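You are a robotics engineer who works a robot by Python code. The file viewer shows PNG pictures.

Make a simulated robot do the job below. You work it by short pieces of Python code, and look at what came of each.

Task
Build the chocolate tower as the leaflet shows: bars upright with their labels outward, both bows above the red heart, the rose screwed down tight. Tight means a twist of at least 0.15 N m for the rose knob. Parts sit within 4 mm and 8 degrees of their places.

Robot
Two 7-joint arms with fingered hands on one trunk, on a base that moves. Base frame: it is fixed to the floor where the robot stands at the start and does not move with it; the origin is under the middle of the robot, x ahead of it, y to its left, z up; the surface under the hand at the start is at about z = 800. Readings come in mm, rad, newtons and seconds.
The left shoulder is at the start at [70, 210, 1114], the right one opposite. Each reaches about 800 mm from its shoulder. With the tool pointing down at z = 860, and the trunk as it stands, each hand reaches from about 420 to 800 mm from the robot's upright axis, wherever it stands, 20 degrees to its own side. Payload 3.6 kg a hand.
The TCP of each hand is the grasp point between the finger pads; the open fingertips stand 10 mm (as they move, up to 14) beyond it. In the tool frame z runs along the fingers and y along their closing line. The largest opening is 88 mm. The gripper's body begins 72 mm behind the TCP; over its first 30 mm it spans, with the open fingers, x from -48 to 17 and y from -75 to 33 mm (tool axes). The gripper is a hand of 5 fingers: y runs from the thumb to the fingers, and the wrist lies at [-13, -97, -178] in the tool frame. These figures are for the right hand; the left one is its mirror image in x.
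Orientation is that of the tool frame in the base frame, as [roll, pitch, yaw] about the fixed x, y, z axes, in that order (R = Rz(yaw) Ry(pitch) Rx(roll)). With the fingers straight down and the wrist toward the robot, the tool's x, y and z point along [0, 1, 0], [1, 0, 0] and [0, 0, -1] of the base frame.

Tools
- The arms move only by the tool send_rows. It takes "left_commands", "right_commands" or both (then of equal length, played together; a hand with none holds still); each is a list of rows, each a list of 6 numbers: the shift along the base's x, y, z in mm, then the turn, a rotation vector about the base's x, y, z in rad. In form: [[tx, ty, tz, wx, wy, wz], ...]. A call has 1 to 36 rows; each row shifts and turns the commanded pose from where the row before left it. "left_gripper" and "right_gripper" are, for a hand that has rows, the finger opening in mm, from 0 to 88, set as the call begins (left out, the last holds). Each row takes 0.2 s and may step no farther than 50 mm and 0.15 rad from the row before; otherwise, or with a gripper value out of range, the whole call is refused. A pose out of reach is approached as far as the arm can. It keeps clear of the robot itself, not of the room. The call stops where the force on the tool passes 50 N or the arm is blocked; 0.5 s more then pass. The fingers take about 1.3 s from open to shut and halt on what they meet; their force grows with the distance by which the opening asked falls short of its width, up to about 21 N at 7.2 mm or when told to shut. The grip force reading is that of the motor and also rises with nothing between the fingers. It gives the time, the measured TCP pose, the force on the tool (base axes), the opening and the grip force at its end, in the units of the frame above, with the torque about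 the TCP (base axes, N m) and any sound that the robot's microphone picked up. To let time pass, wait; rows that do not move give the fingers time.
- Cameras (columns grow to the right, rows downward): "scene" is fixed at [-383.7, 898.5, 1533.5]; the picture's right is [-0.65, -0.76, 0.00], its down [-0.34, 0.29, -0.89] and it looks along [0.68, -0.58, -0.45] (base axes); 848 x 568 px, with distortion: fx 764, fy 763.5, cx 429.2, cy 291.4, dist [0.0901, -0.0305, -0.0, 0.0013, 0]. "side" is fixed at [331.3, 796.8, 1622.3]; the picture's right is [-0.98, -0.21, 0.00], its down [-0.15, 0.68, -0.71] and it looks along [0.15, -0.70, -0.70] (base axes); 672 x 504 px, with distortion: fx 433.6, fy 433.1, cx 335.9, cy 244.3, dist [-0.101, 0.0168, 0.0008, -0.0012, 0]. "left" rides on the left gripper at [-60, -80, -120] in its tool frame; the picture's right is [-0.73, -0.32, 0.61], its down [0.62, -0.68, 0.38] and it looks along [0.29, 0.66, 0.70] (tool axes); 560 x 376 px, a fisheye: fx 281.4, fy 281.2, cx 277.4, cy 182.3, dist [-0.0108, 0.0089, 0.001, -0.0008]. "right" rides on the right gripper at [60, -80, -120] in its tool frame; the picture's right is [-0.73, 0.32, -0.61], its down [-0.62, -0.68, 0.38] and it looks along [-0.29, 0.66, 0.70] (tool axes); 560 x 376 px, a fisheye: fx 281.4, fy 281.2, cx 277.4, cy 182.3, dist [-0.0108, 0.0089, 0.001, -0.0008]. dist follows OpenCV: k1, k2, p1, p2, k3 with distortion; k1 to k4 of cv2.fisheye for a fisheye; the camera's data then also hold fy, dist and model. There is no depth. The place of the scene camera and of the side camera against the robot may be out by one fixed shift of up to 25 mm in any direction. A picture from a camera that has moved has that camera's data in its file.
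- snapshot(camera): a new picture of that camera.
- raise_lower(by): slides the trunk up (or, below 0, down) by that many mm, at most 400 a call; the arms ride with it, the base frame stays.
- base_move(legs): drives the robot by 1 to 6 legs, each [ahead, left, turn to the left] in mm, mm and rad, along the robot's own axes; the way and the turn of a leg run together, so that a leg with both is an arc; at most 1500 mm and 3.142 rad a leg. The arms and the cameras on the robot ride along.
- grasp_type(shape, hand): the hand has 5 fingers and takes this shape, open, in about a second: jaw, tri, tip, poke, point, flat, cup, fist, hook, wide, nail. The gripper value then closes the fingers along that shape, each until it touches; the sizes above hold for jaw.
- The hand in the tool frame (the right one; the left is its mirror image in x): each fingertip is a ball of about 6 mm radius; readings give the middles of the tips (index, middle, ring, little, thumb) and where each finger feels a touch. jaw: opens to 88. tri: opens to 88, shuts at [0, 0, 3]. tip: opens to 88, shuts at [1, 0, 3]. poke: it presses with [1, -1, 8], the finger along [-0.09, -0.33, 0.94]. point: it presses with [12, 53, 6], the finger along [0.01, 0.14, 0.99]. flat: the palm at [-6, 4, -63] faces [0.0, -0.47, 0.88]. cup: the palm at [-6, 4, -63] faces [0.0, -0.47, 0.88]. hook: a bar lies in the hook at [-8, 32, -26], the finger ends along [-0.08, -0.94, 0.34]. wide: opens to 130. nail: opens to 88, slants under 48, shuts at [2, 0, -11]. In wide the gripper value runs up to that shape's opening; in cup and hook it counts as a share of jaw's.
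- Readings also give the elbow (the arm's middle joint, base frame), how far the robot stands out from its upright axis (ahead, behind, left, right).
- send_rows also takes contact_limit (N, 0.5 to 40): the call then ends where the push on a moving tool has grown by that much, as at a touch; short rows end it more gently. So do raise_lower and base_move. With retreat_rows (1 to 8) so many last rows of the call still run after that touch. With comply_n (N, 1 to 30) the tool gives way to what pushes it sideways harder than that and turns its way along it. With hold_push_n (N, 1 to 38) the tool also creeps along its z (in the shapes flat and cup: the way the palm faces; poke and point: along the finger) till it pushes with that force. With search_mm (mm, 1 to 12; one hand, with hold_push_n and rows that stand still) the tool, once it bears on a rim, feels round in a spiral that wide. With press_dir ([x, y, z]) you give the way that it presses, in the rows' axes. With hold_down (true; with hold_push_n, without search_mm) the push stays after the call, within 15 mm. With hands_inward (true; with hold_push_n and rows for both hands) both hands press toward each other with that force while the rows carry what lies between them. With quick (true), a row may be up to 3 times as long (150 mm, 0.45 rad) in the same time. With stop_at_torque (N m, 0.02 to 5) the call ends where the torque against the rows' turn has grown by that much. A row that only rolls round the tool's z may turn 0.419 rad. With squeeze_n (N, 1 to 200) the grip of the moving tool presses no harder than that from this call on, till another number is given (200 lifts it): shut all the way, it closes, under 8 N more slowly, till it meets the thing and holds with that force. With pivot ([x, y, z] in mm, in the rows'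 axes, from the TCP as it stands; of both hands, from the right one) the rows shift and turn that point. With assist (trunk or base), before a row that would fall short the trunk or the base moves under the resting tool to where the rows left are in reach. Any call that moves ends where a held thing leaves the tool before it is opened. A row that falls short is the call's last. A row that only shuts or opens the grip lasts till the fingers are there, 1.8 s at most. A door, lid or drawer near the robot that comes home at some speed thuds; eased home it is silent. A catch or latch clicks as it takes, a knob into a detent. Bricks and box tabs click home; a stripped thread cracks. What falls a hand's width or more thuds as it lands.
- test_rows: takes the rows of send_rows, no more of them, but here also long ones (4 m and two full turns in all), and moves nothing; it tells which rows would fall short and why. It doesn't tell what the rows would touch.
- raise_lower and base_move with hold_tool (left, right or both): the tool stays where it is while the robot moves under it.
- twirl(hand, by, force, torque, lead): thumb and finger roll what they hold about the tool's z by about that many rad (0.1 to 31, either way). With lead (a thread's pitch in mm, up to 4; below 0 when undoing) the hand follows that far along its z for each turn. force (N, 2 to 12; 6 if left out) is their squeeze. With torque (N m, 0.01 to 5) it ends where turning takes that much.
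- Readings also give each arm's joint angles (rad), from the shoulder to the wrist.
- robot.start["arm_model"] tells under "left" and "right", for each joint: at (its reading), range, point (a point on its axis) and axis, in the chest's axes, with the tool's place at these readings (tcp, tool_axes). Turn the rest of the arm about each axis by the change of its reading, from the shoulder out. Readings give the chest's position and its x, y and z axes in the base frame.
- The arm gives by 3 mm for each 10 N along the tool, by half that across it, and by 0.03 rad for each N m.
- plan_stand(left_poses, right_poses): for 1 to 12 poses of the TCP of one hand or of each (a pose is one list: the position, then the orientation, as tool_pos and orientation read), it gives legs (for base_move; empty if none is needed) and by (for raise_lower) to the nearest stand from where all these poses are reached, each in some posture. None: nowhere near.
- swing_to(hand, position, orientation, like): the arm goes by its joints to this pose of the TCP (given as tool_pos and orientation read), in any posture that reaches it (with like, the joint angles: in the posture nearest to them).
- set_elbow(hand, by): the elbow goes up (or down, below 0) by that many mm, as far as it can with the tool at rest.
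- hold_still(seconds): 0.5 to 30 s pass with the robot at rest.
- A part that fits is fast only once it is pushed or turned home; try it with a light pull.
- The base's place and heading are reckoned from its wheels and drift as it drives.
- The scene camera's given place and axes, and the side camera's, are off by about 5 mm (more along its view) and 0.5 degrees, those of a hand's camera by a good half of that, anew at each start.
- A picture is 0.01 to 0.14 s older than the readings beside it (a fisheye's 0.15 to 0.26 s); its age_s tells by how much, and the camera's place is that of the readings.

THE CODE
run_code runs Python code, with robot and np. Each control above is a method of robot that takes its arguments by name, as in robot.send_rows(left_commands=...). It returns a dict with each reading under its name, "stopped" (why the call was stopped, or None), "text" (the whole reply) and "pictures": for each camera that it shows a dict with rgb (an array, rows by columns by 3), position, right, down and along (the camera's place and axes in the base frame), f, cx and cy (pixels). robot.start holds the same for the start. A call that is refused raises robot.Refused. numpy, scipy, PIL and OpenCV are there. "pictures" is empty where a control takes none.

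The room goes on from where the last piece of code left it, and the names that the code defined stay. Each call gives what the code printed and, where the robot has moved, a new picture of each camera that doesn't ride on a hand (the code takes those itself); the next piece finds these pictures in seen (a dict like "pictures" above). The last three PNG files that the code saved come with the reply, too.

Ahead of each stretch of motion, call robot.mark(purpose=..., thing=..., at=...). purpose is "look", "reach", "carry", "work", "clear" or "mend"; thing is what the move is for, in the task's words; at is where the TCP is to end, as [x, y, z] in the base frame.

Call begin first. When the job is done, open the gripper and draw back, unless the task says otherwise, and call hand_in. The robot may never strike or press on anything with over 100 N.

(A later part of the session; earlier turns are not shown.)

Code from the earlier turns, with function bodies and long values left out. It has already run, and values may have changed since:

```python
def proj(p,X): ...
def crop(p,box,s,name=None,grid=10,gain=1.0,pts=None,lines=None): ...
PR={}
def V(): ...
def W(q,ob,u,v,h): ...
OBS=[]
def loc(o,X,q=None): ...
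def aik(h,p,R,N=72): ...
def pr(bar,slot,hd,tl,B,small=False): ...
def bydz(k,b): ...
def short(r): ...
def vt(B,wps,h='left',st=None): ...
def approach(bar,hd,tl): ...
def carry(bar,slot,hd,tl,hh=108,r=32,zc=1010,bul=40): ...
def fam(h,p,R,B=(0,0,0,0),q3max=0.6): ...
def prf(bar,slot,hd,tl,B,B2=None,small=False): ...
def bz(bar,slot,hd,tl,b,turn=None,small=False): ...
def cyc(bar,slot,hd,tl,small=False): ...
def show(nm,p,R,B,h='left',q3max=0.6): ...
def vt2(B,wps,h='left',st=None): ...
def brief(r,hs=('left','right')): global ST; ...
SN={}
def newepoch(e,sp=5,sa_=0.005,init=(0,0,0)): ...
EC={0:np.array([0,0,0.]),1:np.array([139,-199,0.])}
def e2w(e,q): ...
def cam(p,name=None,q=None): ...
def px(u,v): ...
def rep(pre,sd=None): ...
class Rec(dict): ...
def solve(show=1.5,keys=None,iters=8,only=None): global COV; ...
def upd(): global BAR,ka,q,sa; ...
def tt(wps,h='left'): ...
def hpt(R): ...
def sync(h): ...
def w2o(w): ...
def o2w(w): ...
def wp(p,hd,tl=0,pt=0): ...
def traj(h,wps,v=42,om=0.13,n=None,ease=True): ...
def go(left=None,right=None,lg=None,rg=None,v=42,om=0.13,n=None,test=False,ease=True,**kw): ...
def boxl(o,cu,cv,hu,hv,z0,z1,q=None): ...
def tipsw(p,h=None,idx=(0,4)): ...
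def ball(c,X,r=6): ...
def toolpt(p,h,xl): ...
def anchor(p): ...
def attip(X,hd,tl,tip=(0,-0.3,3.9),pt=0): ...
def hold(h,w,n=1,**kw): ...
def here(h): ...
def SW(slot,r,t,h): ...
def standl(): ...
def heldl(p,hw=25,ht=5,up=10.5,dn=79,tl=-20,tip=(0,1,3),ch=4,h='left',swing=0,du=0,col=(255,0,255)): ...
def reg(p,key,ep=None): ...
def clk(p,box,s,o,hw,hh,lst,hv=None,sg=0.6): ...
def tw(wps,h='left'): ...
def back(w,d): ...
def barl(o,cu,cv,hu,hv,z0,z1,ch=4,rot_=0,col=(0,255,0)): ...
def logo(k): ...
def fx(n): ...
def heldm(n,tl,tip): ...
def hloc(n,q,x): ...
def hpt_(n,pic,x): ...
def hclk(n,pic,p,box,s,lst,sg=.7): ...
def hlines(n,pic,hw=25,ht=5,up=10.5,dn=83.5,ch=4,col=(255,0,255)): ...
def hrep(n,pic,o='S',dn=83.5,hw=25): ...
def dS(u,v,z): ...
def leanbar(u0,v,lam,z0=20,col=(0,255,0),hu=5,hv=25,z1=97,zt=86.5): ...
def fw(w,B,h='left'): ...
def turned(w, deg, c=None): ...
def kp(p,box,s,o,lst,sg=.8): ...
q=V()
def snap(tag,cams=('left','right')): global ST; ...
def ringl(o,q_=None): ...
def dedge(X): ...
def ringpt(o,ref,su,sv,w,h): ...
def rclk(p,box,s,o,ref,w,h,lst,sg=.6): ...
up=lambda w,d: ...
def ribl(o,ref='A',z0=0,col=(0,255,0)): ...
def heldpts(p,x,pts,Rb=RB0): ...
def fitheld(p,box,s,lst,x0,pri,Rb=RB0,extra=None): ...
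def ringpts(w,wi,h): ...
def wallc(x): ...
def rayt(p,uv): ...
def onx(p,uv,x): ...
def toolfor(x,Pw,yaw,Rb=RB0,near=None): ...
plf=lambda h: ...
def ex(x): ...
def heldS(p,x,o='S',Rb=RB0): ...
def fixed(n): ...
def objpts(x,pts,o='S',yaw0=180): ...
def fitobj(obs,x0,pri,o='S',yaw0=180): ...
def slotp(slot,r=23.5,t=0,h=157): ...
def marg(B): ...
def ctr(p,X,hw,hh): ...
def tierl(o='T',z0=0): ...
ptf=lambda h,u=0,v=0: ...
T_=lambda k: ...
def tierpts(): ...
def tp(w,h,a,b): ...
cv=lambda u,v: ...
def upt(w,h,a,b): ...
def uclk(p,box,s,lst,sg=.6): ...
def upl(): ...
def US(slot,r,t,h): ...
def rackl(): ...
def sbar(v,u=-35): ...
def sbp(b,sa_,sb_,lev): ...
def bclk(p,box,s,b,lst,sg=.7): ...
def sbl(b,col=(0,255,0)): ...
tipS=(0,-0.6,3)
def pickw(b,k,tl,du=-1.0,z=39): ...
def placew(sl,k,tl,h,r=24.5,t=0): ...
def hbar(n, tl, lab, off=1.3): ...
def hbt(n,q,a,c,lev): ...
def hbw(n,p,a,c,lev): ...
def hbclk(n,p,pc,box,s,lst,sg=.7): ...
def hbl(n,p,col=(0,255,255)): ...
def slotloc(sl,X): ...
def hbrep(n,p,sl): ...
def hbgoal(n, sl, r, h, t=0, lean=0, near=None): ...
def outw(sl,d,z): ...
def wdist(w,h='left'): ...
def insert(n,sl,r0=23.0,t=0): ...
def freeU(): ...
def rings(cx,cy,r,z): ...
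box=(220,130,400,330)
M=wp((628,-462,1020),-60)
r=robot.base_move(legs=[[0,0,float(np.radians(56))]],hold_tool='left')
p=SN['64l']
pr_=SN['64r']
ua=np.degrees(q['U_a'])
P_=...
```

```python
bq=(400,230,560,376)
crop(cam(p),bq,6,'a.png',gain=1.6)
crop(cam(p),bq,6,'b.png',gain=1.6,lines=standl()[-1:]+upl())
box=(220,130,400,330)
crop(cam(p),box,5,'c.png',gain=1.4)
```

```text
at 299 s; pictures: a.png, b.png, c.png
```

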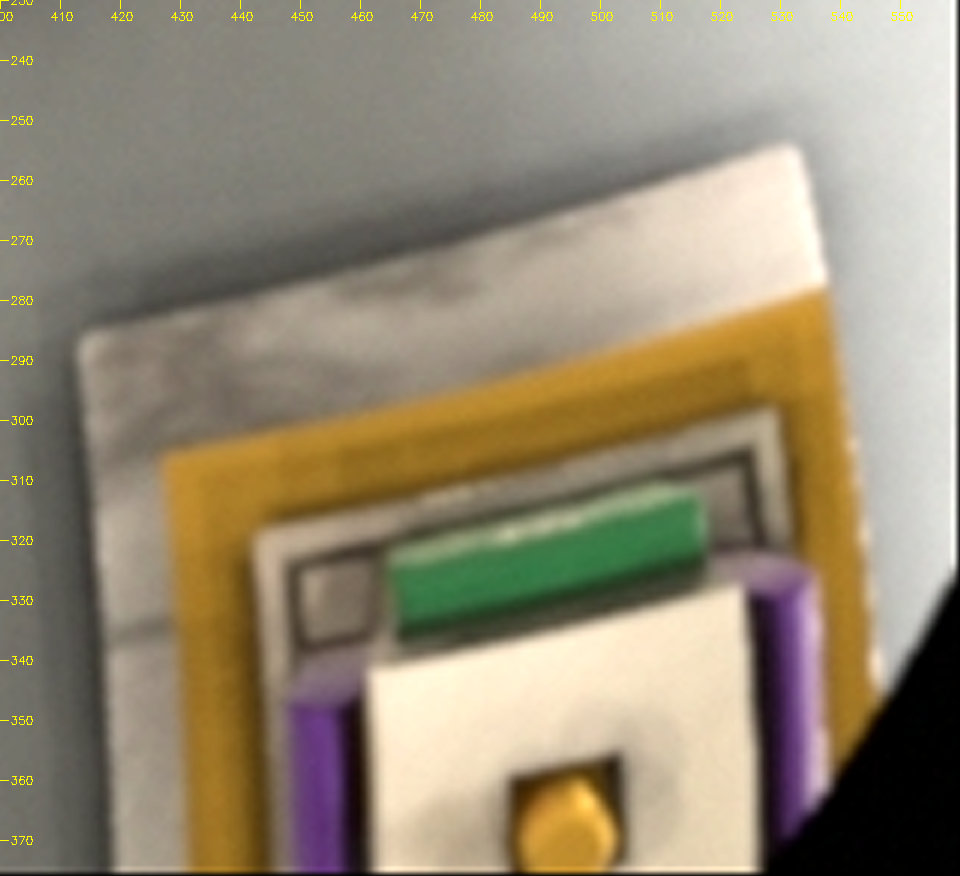

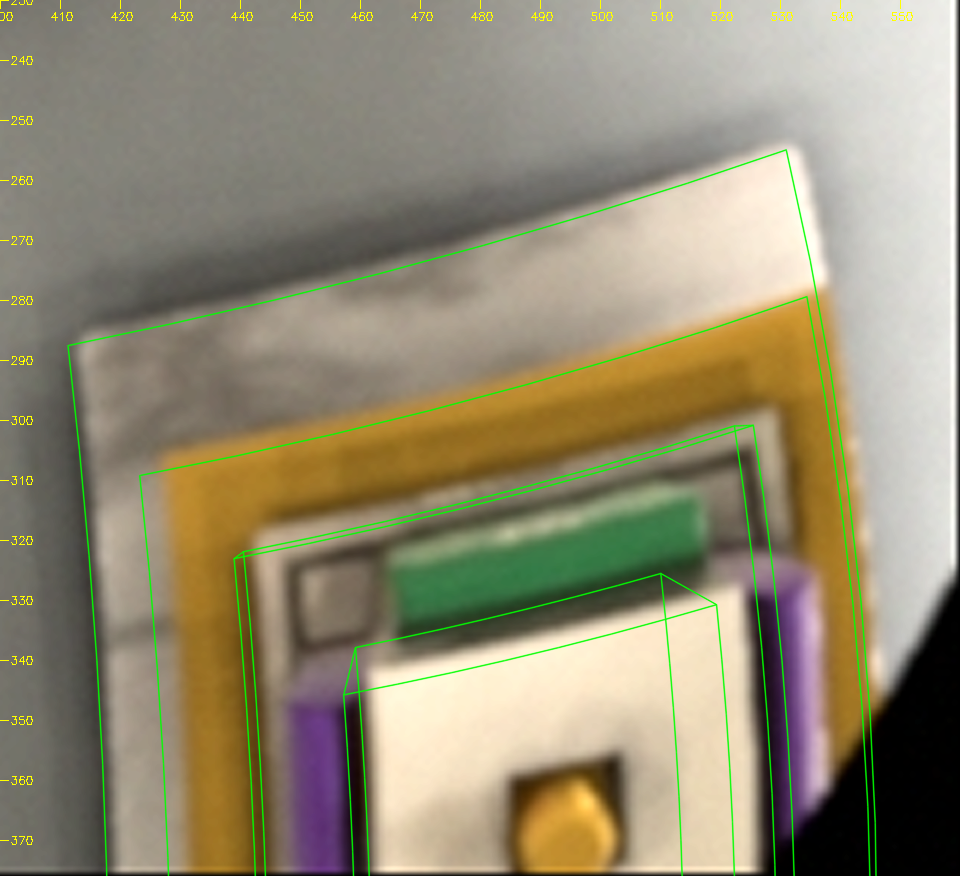

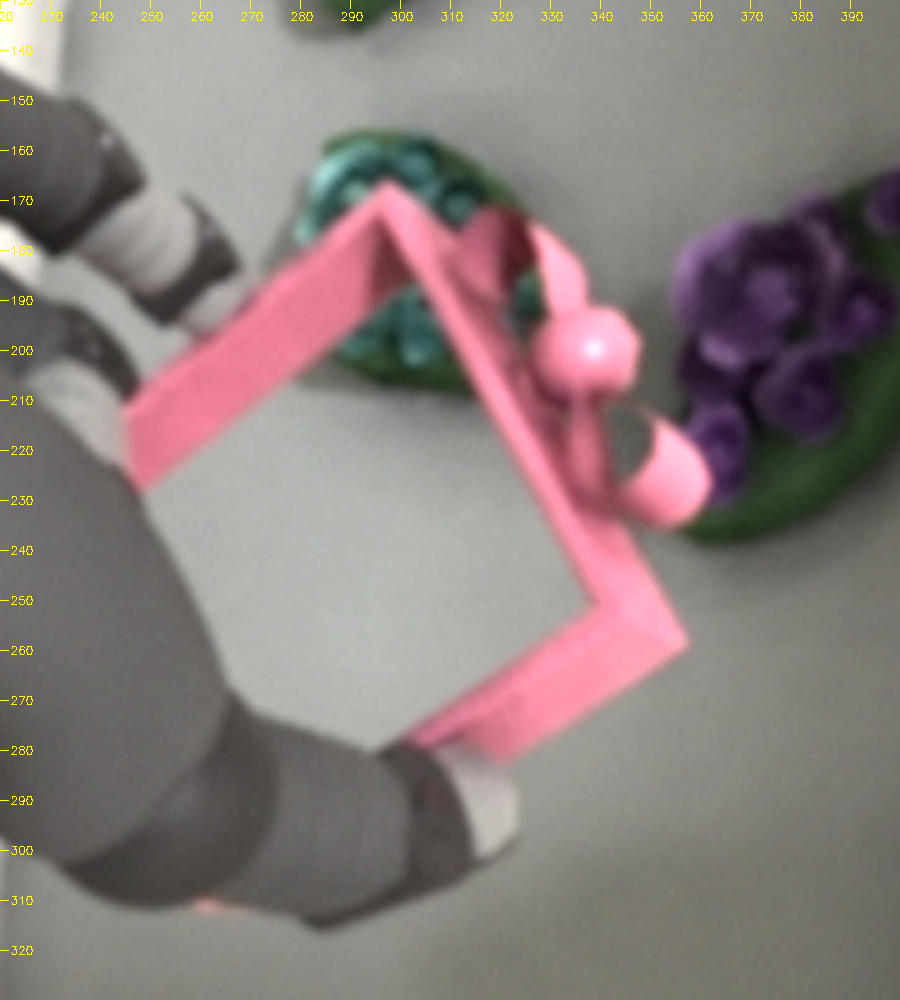

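```python
clk(p,bq,6,'S','pl','ph',[(1,-1,76,335),(-1,-1,799,141)])
uclk(p,bq,6,[('pl','t',1,-1,160,457),('pl','t',-1,-1,829,286),('w','wh',1,-1,253,535),('w','wh',-1,-1,778,405),('c','ch',1,-1,366,672),('c','ch',-1,-1,744,583),('ho','ch',1,-1,508,777),('ho','ch',-1,-1,622,751)])
sd=solve(show=3);rep(('e5','64l','U_'),sd);upd();ua=np.degrees(q['U_a'])
print(loc('S',W(q,'U',0,0,0)).round(1),np.degrees(q['U_a']-q['S_a']))
bw,bwi,bh=q['B_w'],q['B_wi'],q['B_h']
lst=[((bw,-bw,bh),388,180),((-bw,-bw,bh),634,612),((-bw,-bw,0),690,642),((-bwi,-bwi,bh),599,601),((bwi,-bwi,bh),384,210)]
XB=fitheld(p,box,5,lst,np.array([2,.8,11.5,0,0,0.]),np.array([1.5,.6,1.2,.015,.05,.02]))
crop(cam(p),box,5,'c.png',gain=1.4,lines=[(heldpts(p,XB,l),(0,255,255)) for l in ringpts(bw,bwi,bh)])
prf=lambda h: toolfor(XB,US('back',0,0,h),ua-90)
anchor(p);print(here('left'),prf(75))
path=[wp((560,-412,1013),-75),prf(76),prf(57)]
print(tw(path+[prf(13)]))
```

```text
{'U_x': (520.1, 0.7), 'U_y': (-387.0, 0.6), 'U_a': (0.1139, 0.0072), 'U_z': (118.1, 0.5), 'e5x': (0.8, 1.8), 'e5y': (-0.5, 2.4), 'e5a': (-0.0236, 0.0057), '64l_p0': (0.0, 1.0), '64l_r0': (-0.0003, 0.0018), '64l_p1': (-0.0, 1.0), '64l_r1': (0.0001, 0.0017), '64l_p2': (-0.5, 0.8), '64l_r2': (0.0002, 0.0017)}
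[-0.6  0.3  0. ] -0.1737392478425351
held [ 2.3  1.1 10.2] [-0.2  1.5 -0. ] sd [0.4 0.4 0.8] [0.5 1.2 0.3] res [ 0.8 -0.4  0.7 -0.   0.3 -0.6 -1.1  0.4 -0.6  0.8]
anchor shift [-0.54  0.27  0.83 -0.01 -0.04  0.01]
[ 6.30155103e+02 -4.61998670e+02  1.02053291e+03 -5.95625563e+01
  7.70621434e-02  2.19133732e-01] [ 5.17986539e+02 -3.86190017e+02  1.00558138e+03 -8.34849082e+01
 -1.53946146e+00  1.51707739e-01]
every row is in reach
at 299 s; pictures: scene, side, c.png
```

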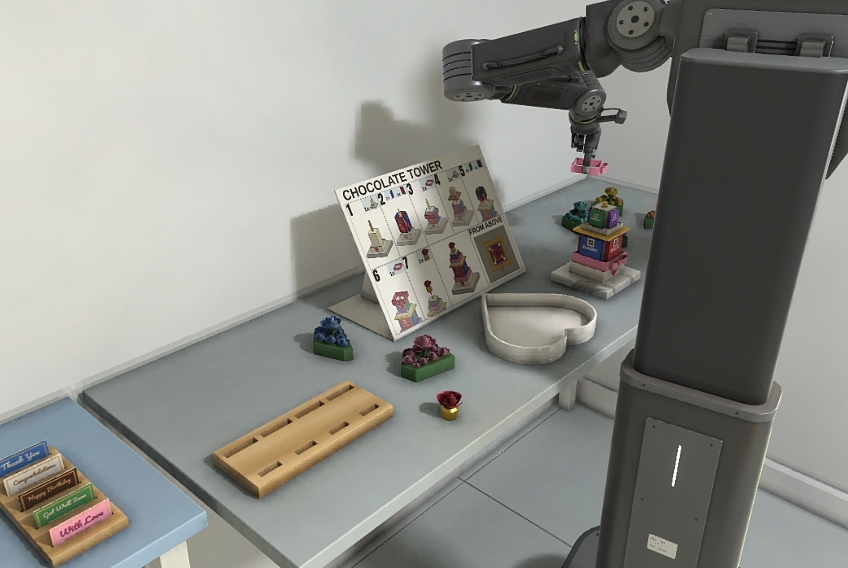

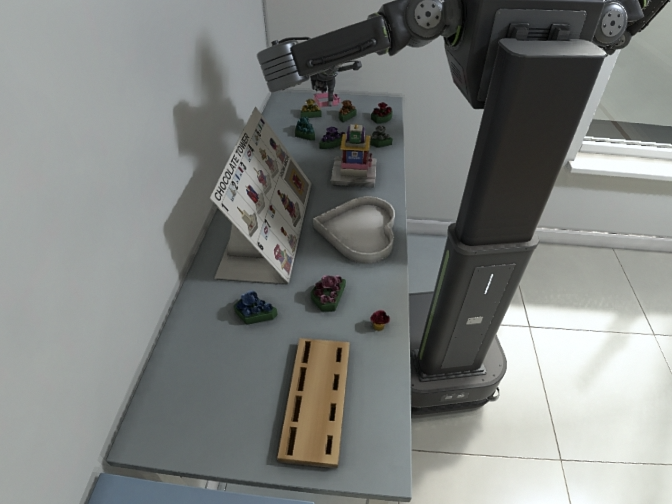

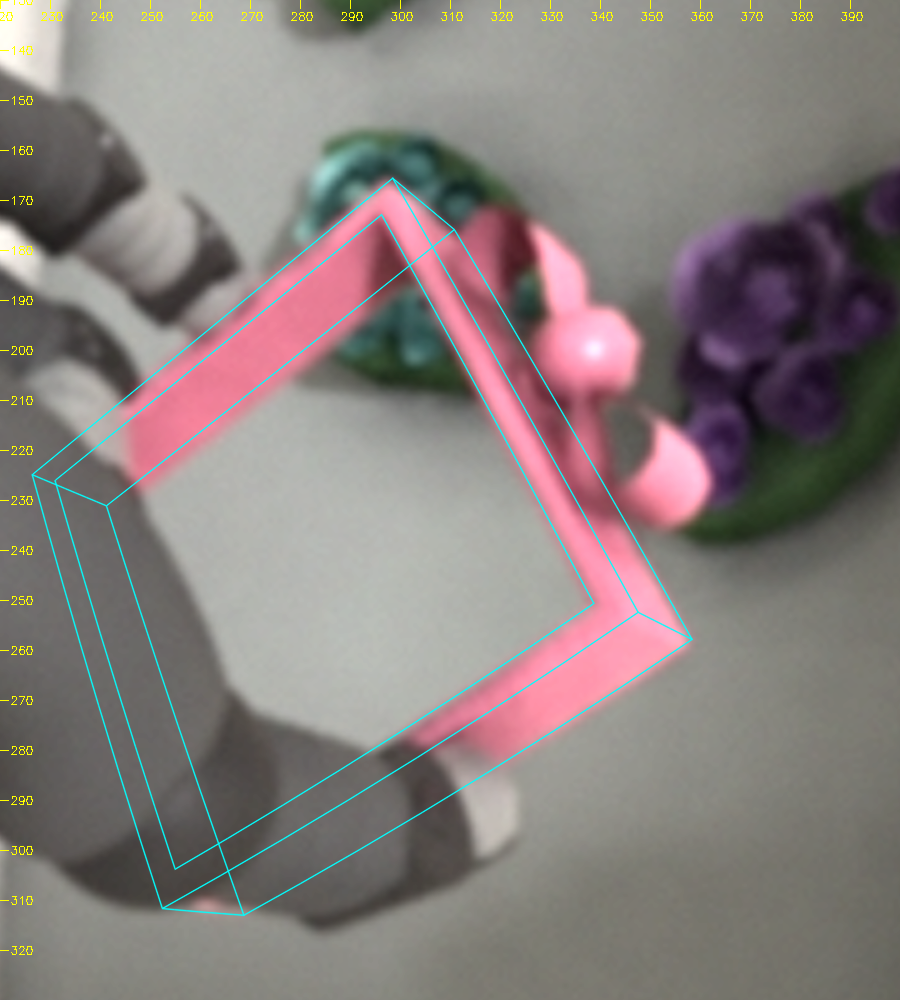

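```python
import inspect
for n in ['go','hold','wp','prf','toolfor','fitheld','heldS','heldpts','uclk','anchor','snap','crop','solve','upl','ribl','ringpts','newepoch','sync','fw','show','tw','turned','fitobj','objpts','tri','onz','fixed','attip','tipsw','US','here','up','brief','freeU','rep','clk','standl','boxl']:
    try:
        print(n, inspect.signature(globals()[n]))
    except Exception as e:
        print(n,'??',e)
print(here('left'))
print(prf(57))
print(XB)
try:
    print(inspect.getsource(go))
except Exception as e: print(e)
```

```text
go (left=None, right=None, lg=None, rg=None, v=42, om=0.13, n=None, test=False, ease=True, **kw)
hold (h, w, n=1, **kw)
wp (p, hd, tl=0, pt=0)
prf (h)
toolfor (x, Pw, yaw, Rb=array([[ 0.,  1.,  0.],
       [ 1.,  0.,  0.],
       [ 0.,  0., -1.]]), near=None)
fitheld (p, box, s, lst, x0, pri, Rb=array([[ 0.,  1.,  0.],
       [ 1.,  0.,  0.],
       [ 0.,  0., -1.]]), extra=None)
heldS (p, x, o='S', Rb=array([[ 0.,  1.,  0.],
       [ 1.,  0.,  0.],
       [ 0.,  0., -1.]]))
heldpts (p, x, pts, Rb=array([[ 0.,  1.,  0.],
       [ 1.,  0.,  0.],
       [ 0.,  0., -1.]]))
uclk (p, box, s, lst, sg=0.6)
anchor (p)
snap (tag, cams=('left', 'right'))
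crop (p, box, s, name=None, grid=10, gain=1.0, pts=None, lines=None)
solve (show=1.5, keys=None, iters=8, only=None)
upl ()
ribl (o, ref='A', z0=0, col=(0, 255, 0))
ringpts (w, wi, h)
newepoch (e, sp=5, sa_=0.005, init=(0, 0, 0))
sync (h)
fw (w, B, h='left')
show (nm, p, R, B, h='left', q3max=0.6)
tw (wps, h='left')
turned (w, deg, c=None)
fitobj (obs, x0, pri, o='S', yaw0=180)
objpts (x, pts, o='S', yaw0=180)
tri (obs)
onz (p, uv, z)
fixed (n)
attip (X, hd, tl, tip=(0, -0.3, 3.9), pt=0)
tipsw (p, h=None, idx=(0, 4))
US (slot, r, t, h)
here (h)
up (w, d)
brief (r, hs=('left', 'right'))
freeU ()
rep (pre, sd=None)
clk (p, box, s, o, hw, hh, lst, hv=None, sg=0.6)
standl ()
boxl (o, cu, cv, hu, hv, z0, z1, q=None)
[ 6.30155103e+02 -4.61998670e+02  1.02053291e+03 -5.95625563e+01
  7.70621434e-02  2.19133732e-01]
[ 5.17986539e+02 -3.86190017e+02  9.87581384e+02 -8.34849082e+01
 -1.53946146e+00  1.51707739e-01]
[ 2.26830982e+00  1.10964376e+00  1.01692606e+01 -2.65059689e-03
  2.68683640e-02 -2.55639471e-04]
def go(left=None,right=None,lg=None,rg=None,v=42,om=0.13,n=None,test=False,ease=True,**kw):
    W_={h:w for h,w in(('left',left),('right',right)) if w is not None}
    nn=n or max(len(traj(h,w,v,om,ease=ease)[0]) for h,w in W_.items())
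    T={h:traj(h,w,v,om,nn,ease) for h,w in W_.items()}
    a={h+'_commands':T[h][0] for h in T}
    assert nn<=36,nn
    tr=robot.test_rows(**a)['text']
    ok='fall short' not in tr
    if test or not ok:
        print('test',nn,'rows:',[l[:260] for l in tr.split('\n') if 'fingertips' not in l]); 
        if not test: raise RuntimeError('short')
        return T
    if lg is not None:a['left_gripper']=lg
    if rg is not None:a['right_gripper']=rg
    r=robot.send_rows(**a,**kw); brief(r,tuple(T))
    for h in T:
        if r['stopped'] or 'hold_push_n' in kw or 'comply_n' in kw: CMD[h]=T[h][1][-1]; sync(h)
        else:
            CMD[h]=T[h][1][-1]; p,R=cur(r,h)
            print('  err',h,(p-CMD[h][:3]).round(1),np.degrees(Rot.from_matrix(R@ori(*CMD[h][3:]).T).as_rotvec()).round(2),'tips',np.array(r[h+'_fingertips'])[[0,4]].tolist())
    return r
at 299 s; pictures: none, as the robot has not moved
```

```python
robot.mark(purpose='carry',thing='small ribbon',at=[float(x) for x in w2o(prf(13))[:3]] if False else None) if False else None
path=[wp((560,-412,1013),-75),prf(76),prf(57)]
r=go(left=path,v=30)
snap('65',('left',))
```

```text
stopped: None | t 300.9 base [135.3, -195.7, -1.216] chest [137.8, -200.1, 1351.3]
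  left [521.5, -377.0, 989.1] [-3.138, 0.028, 0.137] F [-0.6, -0.1, -0.5] M [0.02, 0.01, -0.04] w 55.5 gf 7.2 q [-0.923, 0.951, 0.302, 2.429, 0.56, -0.824, 0.436]
   > left_touch: [[1.0, 32.5, 3.1], -, -, -, [-1.2, -29.5, 1.5]]
   > left joints allow a turn about the tool's z of: [3.316, -0.349]
  err left [-0.  -0.4  1.5] [ 0.04  0.07 -0.02] tips [[1.1, 34.8, 3.1], [-1.4, -34.0, 2.2]]
  pic 65l vs last reading [ 1.1  1.2 -0.4]
at 301 s; pictures: scene, side
```

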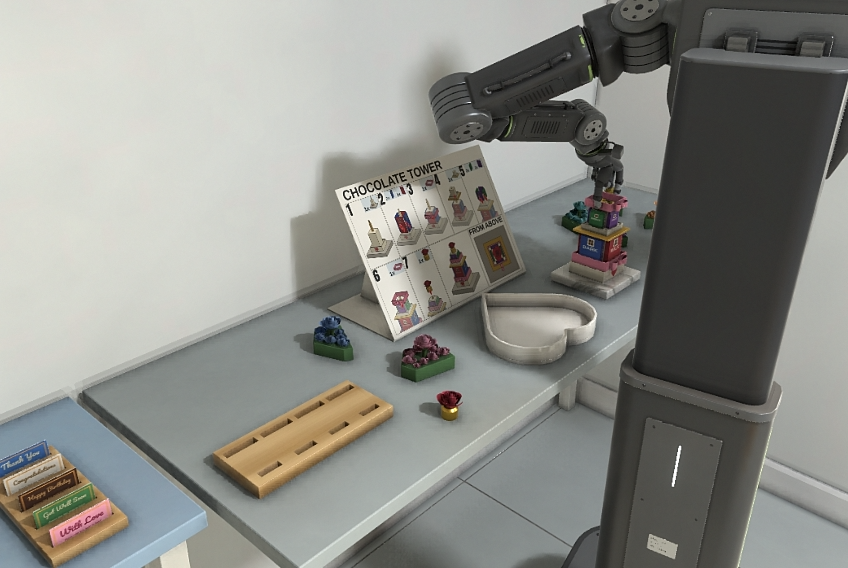

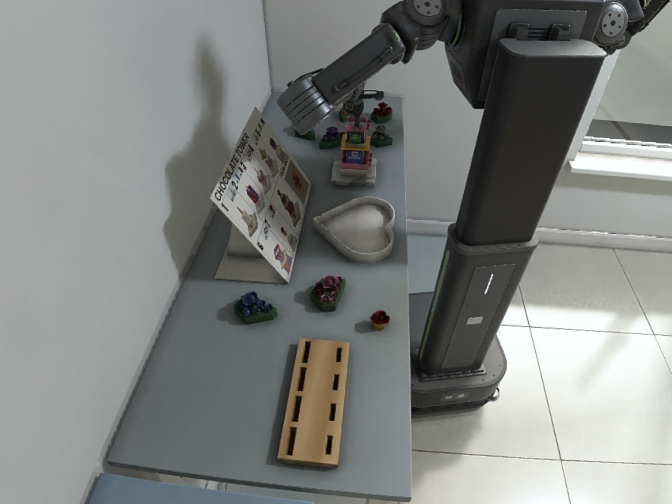

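```python
p=SN['65l']
def heldring(p,x):
    L=[]
    for w in(bw,bwi):
        for z in (0,bh):
            L.append((heldpts(p,x,[(w,w,z),(w,-w,z),(-w,-w,z),(-w,w,z),(w,w,z)]),(255,255,0)))
    return L
crop(cam(p),(0,0,560,376),2,'a.png',gain=1.3,grid=50)
crop(cam(p),(140,110,420,376),3.5,'b.png',gain=1.3,lines=upl(),grid=20)
```

```text
at 301 s; pictures: a.png, b.png
```

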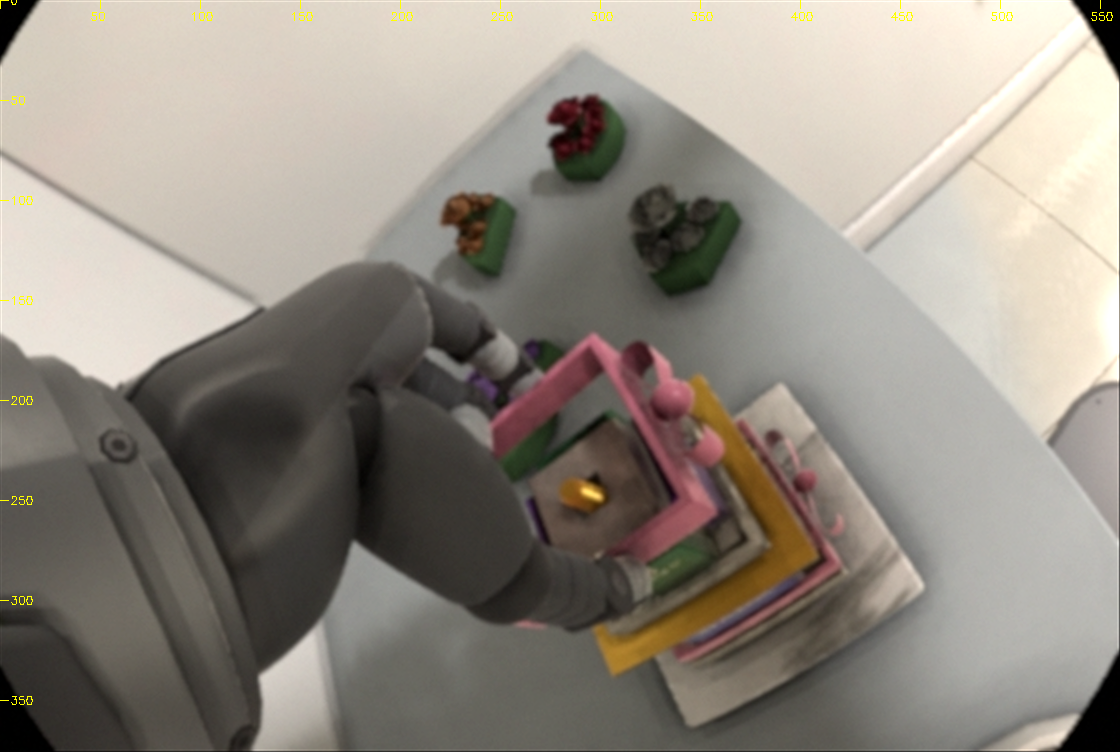

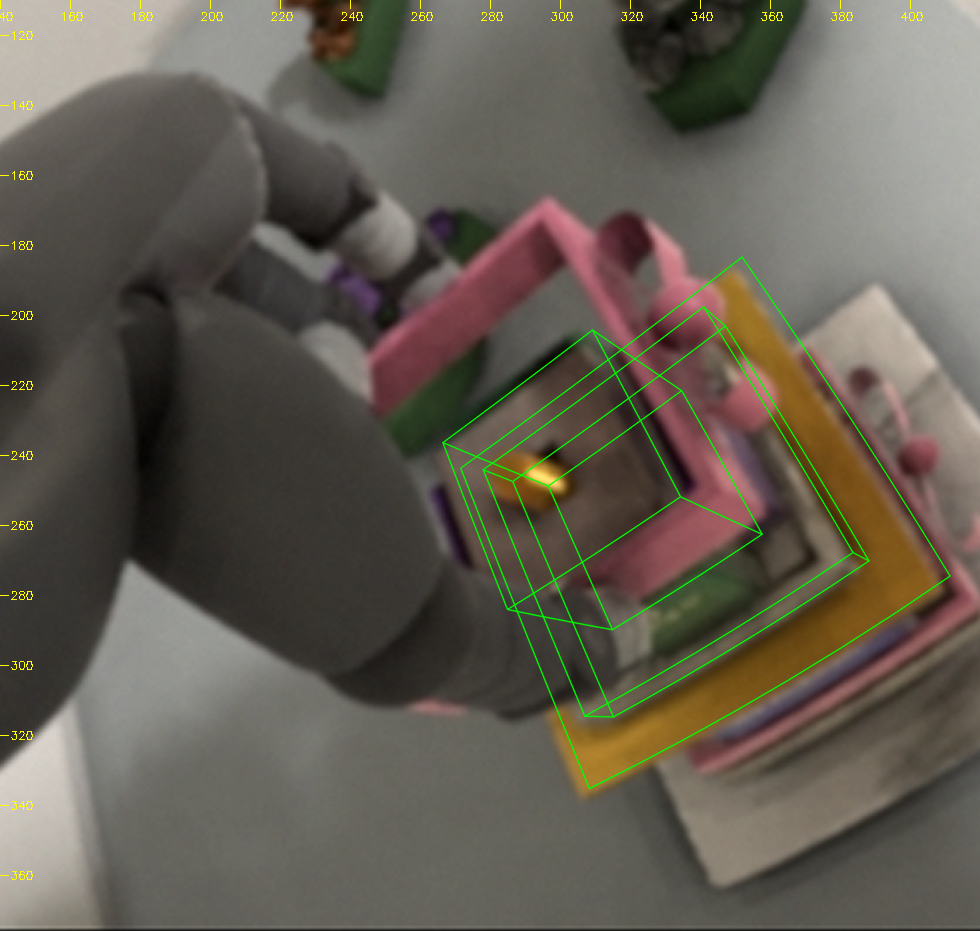

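```python
B1=(280,160,470,376)
crop(cam(p),B1,5,'a.png',gain=1.5,grid=20)
for nm,w,h in(('pl','pl','t'),('w','w','wh'),('c','c','ch')):
    for a in(-1,1):
        for b in(-1,1):
            uv=proj(cam(p),upt(w,h,a,b)(V())[None])[0]; print(nm,a,b,((uv-B1[:2])*5).round(0))
print({k:round(v,1) for k,v in V().items() if k.startswith(('S_','T_','U_'))})
```

```text
pl -1 -1 [360. 117.]
pl -1 1 [657. 572.]
pl 1 -1 [-42. 418.]
pl 1 1 [141. 876.]
w -1 -1 [304. 188.]
w -1 1 [518. 539.]
w 1 -1 [-10. 420.]
w 1 1 [135. 772.]
c -1 -1 [146. 221.]
c -1 1 [272. 459.]
c 1 -1 [-68. 382.]
c 1 1 [ 24. 620.]
{'T_x': 703.7, 'T_y': 393.1, 'T_a': 0.0, 'T_pl': 43.3, 'T_t': 2.4, 'T_w': 31.5, 'T_wh': 14.5, 'T_c': 18.2, 'T_ch': 51.9, 'S_x': 520.7, 'S_y': -387.3, 'S_a': 0.1, 'S_pl': 69.5, 'S_ph': 20.2, 'S_w': 41.8, 'S_wh': 46.7, 'S_c': 26.8, 'S_ch': 117.5, 'S_sh': 165.3, 'S_tip': 180.8, 'S_r': 4.6, 'S_wi': 38.6, 'T_ho': 5.5, 'T_wi': 27.9, 'T_po': 18.5, 'T_poh': 15.9, 'U_x': 520.1, 'U_y': -387.0, 'U_a': 0.1, 'U_z': 118.1}
at 301 s; pictures: a.png
```

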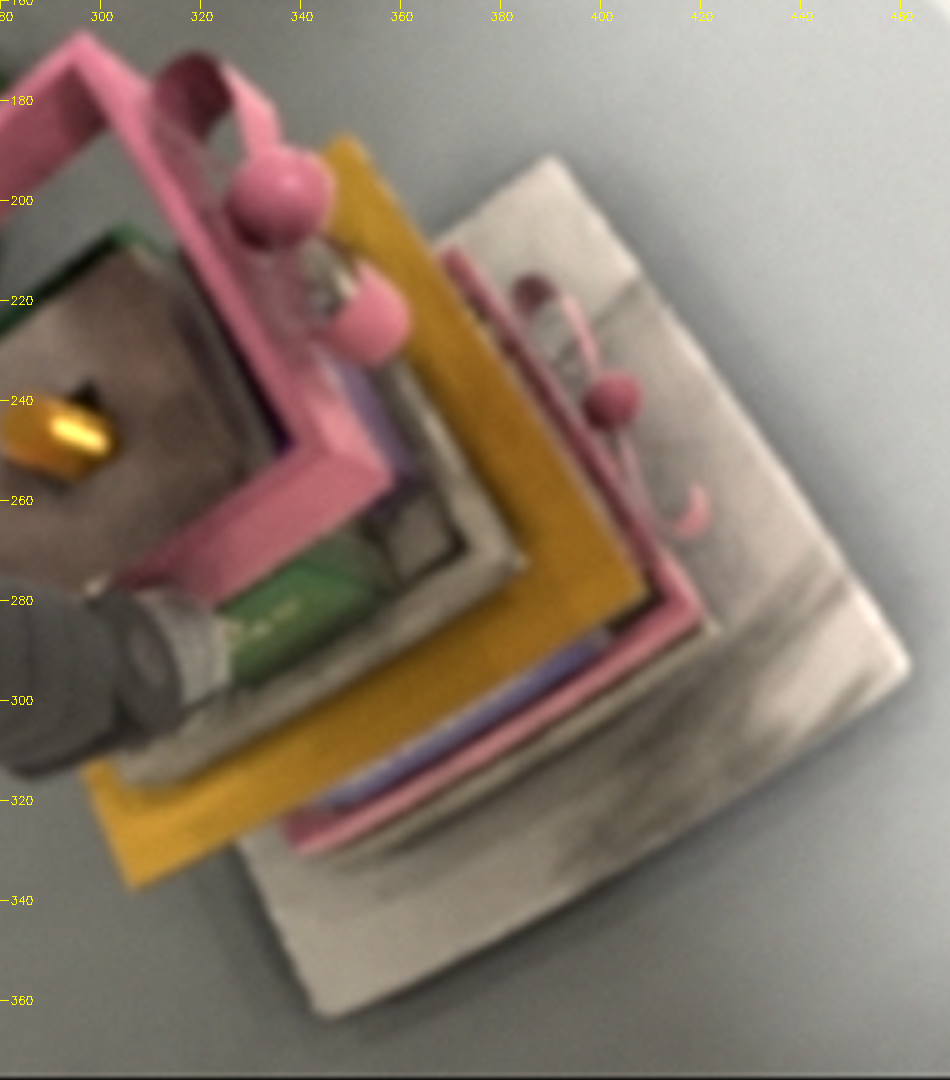

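```python
uclk(p,B1,5,[('pl','t',-1,-1,347,130),('pl','t',-1,1,645,588),('pl','t',1,1,130,888),('c','ch',-1,-1,125,240)])
clk(p,B1,5,'S','S_pl','S_ph',[(-1,-1,553,152),(-1,1,912,666),(1,1,322,1021)])
solve(show=1.2)
q=V()
x65=fitheld(p,B1,5,[((-bw,-bw,bh),82,30),((-bw,bw,bh),326,445),((-bw,bw,0),393,478),((-bwi,-bwi,bh),80,57),((-bwi,bwi,bh),298,440)],XB,np.array([3,3,3,.06,.06,.06])) if False else None
def rl(p,x): return [(heldpts(p,x,l),(255,255,0)) for l in ringpts(bw,bwi,bh)]
crop(cam(p),(230,150,400,330),5.5,'a.png',gain=1.4,lines=rl(p,XB)+upl(),grid=20)
crop(cam(p),(230,150,400,330),5.5,'b.png',gain=1.4,grid=20)
heldS(p,XB,'U')
for a in(-1,1):
    for b in(-1,1):
        for z in (0,bh):
            uv=proj(cam(p),heldpts(p,XB,[(a*bw,b*bw,z)]))[0]; print(a,b,z,((uv-(230,150))*5.5).round(0))
```

```text
Traceback (most recent call last):
  File "code27", line 15, in solve
    for f,_ in fs: r=Rec(q);f(r);deps.append(r.used)
                            ~^^^
  File "code27", line 12, in <lambda>
    fs.append((lambda q,g=g,uv=uv,s=s:((proj(cam(g[0][0],g[0][1],q),np.array([o[2](q) for o in g]))-uv)/s).ravel(),True))
                                                                              ~~~~^^^
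  File "code8", line 24, in <lambda>
    return lambda q: W(q,ob,su*q[ob+'_'+hw],sv*q[ob+'_'+(hv or hw)],q[ob+'_'+hh] if hh else 0)
                               ~^^^^^^^^^^^
  File "code27", line 4, in __getitem__
    def __getitem__(s,k): s.used.add(k); return dict.__getitem__(s,k)
                                                ~~~~~~~~~~~~~~~~^^^^^
KeyError: 'S_S_pl'
at 301 s; pictures: none, as the robot has not moved
```

```python
print([o[5] for o in OBS[-4:]])
del OBS[-3:]
clk(p,B1,5,'S','pl','ph',[(-1,-1,553,152),(-1,1,912,666),(1,1,322,1021)])
solve(show=1.2)
q=V()
def rl(p,x): return [(heldpts(p,x,l),(255,255,0)) for l in ringpts(bw,bwi,bh)]
crop(cam(p),(230,150,400,330),5.5,'a.png',gain=1.4,lines=rl(p,XB)+upl(),grid=20)
crop(cam(p),(230,150,400,330),5.5,'b.png',gain=1.4,grid=20)
heldS(p,XB,'U')
for a in(-1,1):
    for b in(-1,1):
        for z in (0,bh):
            uv=proj(cam(p),heldpts(p,XB,[(a*bw,b*bw,z)]))[0]; print(a,b,z,((uv-(230,150))*5.5).round(0))
```

```text
['U c ch -1 -1', 'left S S_pl S_ph -1 -1', 'left S S_pl S_ph -1 1', 'left S S_pl S_ph 1 1']
  resid 0l logo b2 [ 0.7 -1.3]
  resid 0r right S pl ph -1 1 [2.8 0.9]
  resid 1r right S c ch 1 1 [ 1.3 -0.1]
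  resid 1r right B w h -1 1 [ 1.7 -2.2]
  resid 2r right S wi wh -1 1 [1.4 0.3]
  resid 5l left S c ch 1 1 [-1.4  0.5]
  resid 5l left A w h 1 -1 [-1.2  0.5]
  resid 7l left K hu h 1 -1 [-0.   1.5]
  resid 10l left S w ph -1 1 [ 1.7 -1.8]
  resid 10l h2 (0, 25, -10.5) [1.3 0.1]
  resid 18l h4 (-5, -25, 79.5) [0.2 1.5]
  resid 21l left A wi h -1 1 [-1.8  0.7]
  resid 21l left B w h -1 1 [-1.3 -0.6]
  resid 22l C w None -1 -1 [ 0.8 -2.1]
  resid 28l left S pl ph 1 1 [-0.1  2.2]
  resid 28l left S pl ph 1 -1 [0.2 1.4]
  resid 28l left S w ph 1 1 [ 0.5 -2.9]
  resid 31l left S pl ph -1 1 [-0.  -1.4]
  resid 31l left S pl ph 1 1 [-1.4 -1.5]
  resid 31l left S w ph 1 1 [0.1 1.6]
  resid 31l left S w ph 1 -1 [1.8 0.2]
  resid 32l left S w wh 1 1 [-0.   1.2]
  resid 38l g2 -1 1 ch [ 0.  -1.7]
held in U [ -1.3  -0.6 175.5] rpy [ -0.   0. -90.]
-1 -1 0 [706. 593.]
-1 -1 14.46519957060613 [647. 563.]
-1 1 0 [213. 896.]
-1 1 14.46519957060613 [123. 889.]
1 -1 0 [444. 142.]
1 -1 14.46519957060613 [376.  85.]
1 1 0 [ 62. 446.]
1 1 14.46519957060613 [-20. 412.]
at 301 s; pictures: a.png, b.png
```

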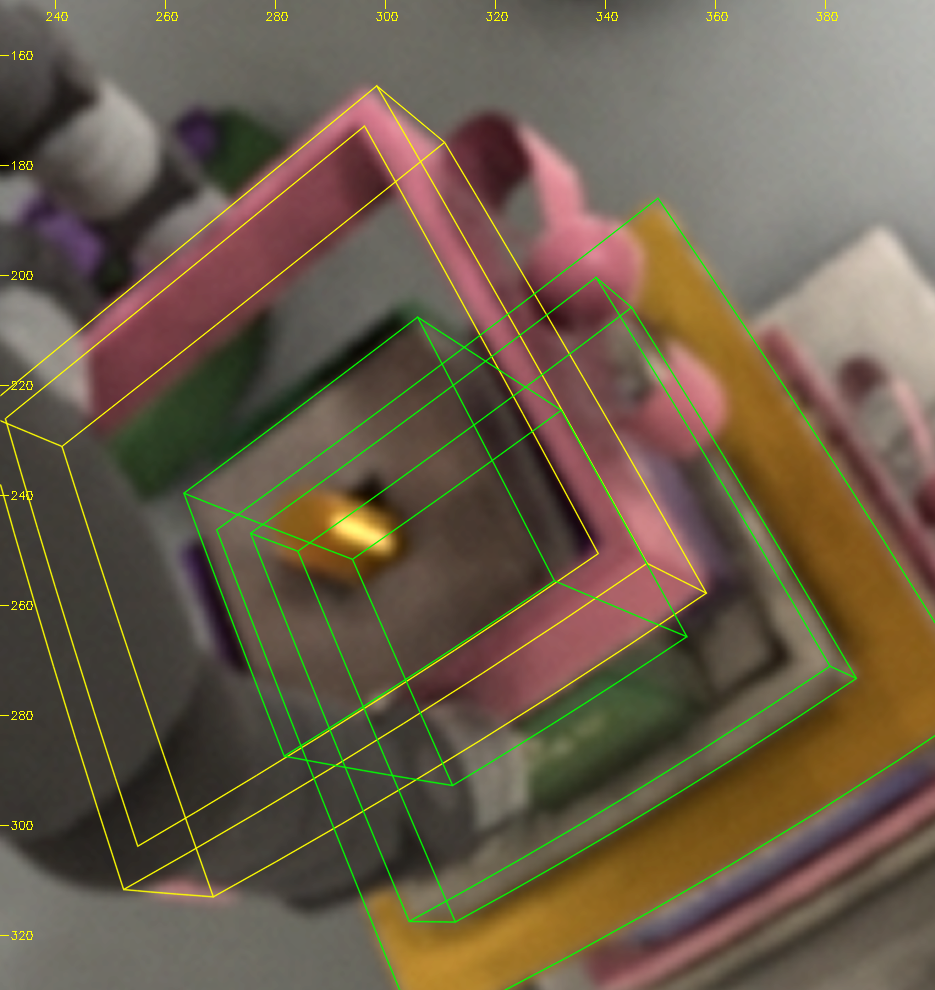

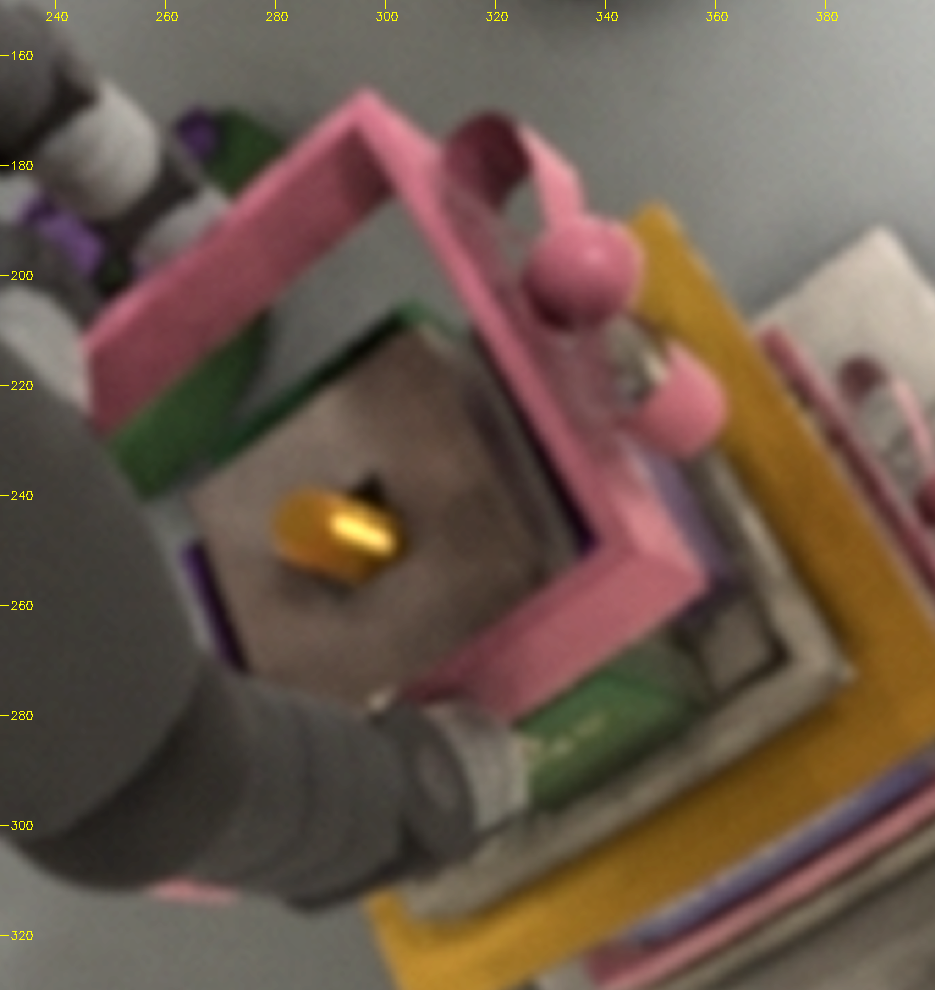

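```python
B2=(230,150,400,330)
x65=fitheld(p,B2,5.5,[((bw,-bw,bh),365,85),((-bw,-bw,bh),638,556),((-bw,-bw,0),710,581),((bwi,-bwi,bh),360,128),((-bwi,-bwi,bh),596,546),((-bw,bw,0),236,903)],XB,np.array([2,2,2,.04,.04,.04]))
heldS(p,x65,'U')
crop(cam(p),B2,5.5,'a.png',gain=1.4,lines=rl(p,x65),grid=20)
sc=seen['scene']; sd_=seen['side']
print(seen.keys())
S_=fixed('scene')
crop(cam(S_),(565,180,650,265),11,'b.png',gain=1.3,grid=20,lines=rl(p,x65)+upl())
crop(cam(S_),(565,180,650,265),11,'c.png',gain=1.3,grid=20)
```

```text
held [ 1.7  0.5 10.8] [ 0.8 -1.6 -1.1] sd [0.3 0.4 0.6] [0.6 0.6 0.3] res [ 0.4  0.3  0.7 -0.3  0.   0.3 -0.6 -0.2 -0.5  0.1 -0.1 -0.2]
held in U [-1.900e+00 -1.000e-01  1.748e+02] rpy [ -3.2   1.  -89. ]
dict_keys(['scene', 'side'])
at 301 s; pictures: a.png, b.png, c.png
```

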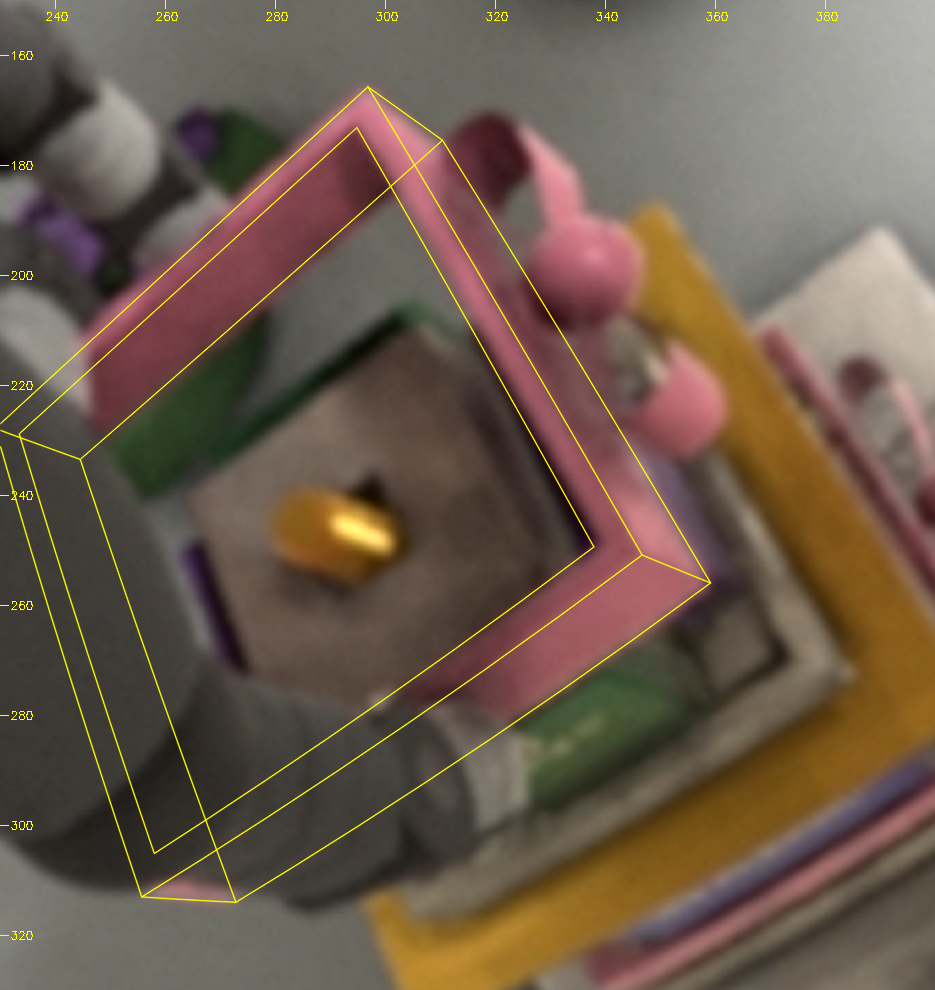

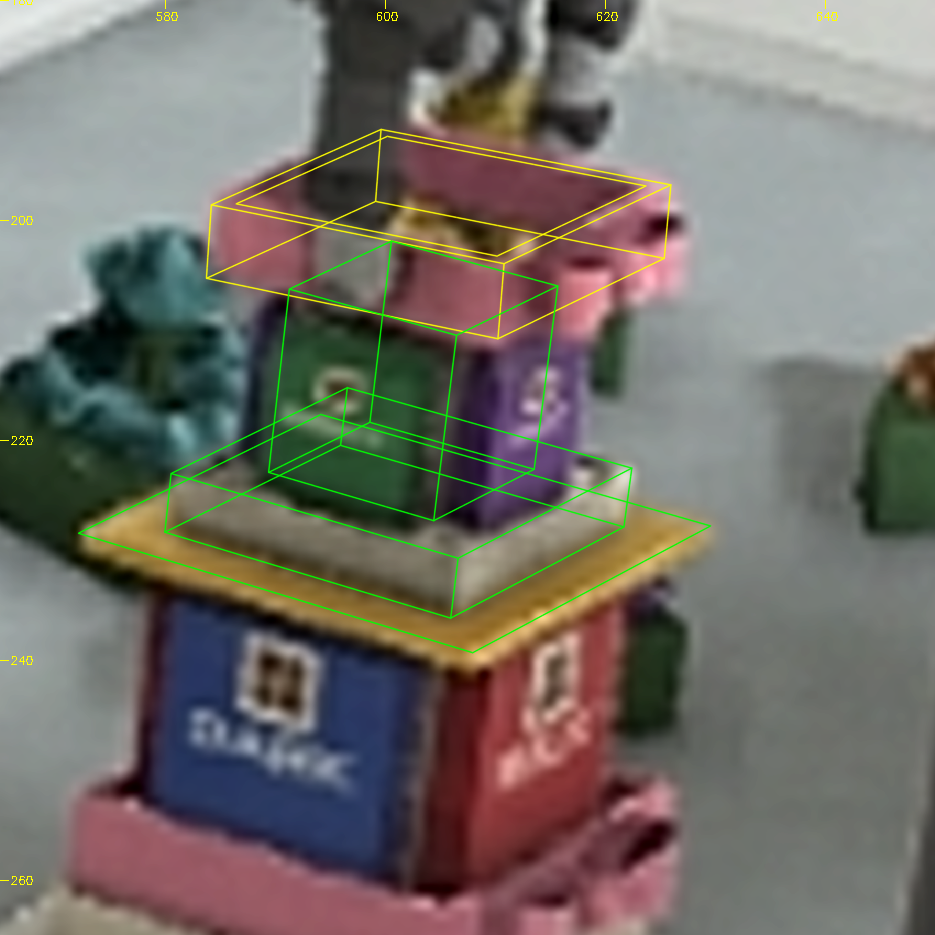

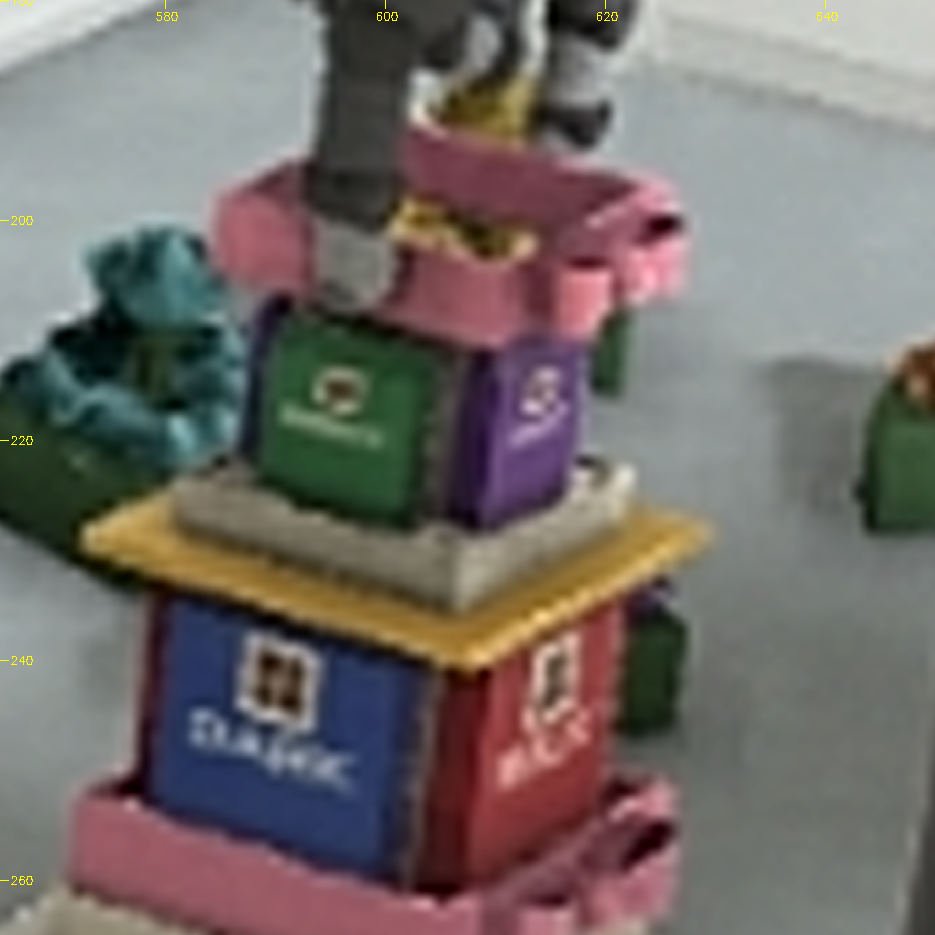

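```python
def edgeres(p,box,s,x,lst,sg=.6):
    c=cam(p);out=[]
    for A,B_,u,v in lst:
        L=proj(c,heldpts(p,x,np.linspace(A,B_,12)));uv=np.array([u/s+box[0],v/s+box[1]])
        i=min(max(np.argmin(np.linalg.norm(L-uv,axis=1)),0),10);d=L[i+1]-L[i];d/=np.linalg.norm(d)
        out.append(np.cross(d,uv-L[i])/sg)
    return out
E=[((bw,-bw,bh),(bw,bw,bh),90,335),((bw,-bw,bh),(bw,bw,bh),220,215),((bwi,-bwi,0),(bwi,bwi,0),105,432),((bwi,-bwi,0),(bwi,bwi,0),260,305),((bwi,-bwi,bh),(-bwi,-bwi,bh),470,325),((-bw,-bw,0),(-bw,bw,0),520,718),((-bwi,-bwi,bh),(-bwi,bwi,bh),440,675)]
x65=fitheld(p,B2,5.5,[((bw,-bw,bh),365,85),((-bw,-bw,bh),638,556),((-bw,-bw,0),710,581),((bwi,-bwi,bh),360,128),((-bwi,-bwi,bh),596,546)],XB,np.array([2,2,2,.03,.03,.03]),extra=lambda x:edgeres(p,B2,5.5,x,E))
print(np.round(edgeres(p,B2,5.5,x65,E,1),1))
heldS(p,x65,'U')
crop(cam(p),B2,5.5,'a.png',gain=1.4,lines=rl(p,x65),grid=20)
crop(cam(S_),(565,180,650,265),11,'b.png',gain=1.3,grid=20,lines=rl(p,x65))
```

```text
held [ 2.4  2.  11.7] [-1.8 -0.2 -0.7] sd [0.3 0.6 0.9] [0.6 0.7 0.3] res [ 0.1 -0.   1.6  0.6 -0.5  0.4 -1.  -0.4  0.5  0.8]
[-1.2 -0.4  1.6  1.3  0.  -0.9 -1.9]
held in U [ -1.2  -1.5 174. ] rpy [ -1.7  -1.6 -89.3]
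at 301 s; pictures: a.png, b.png
```

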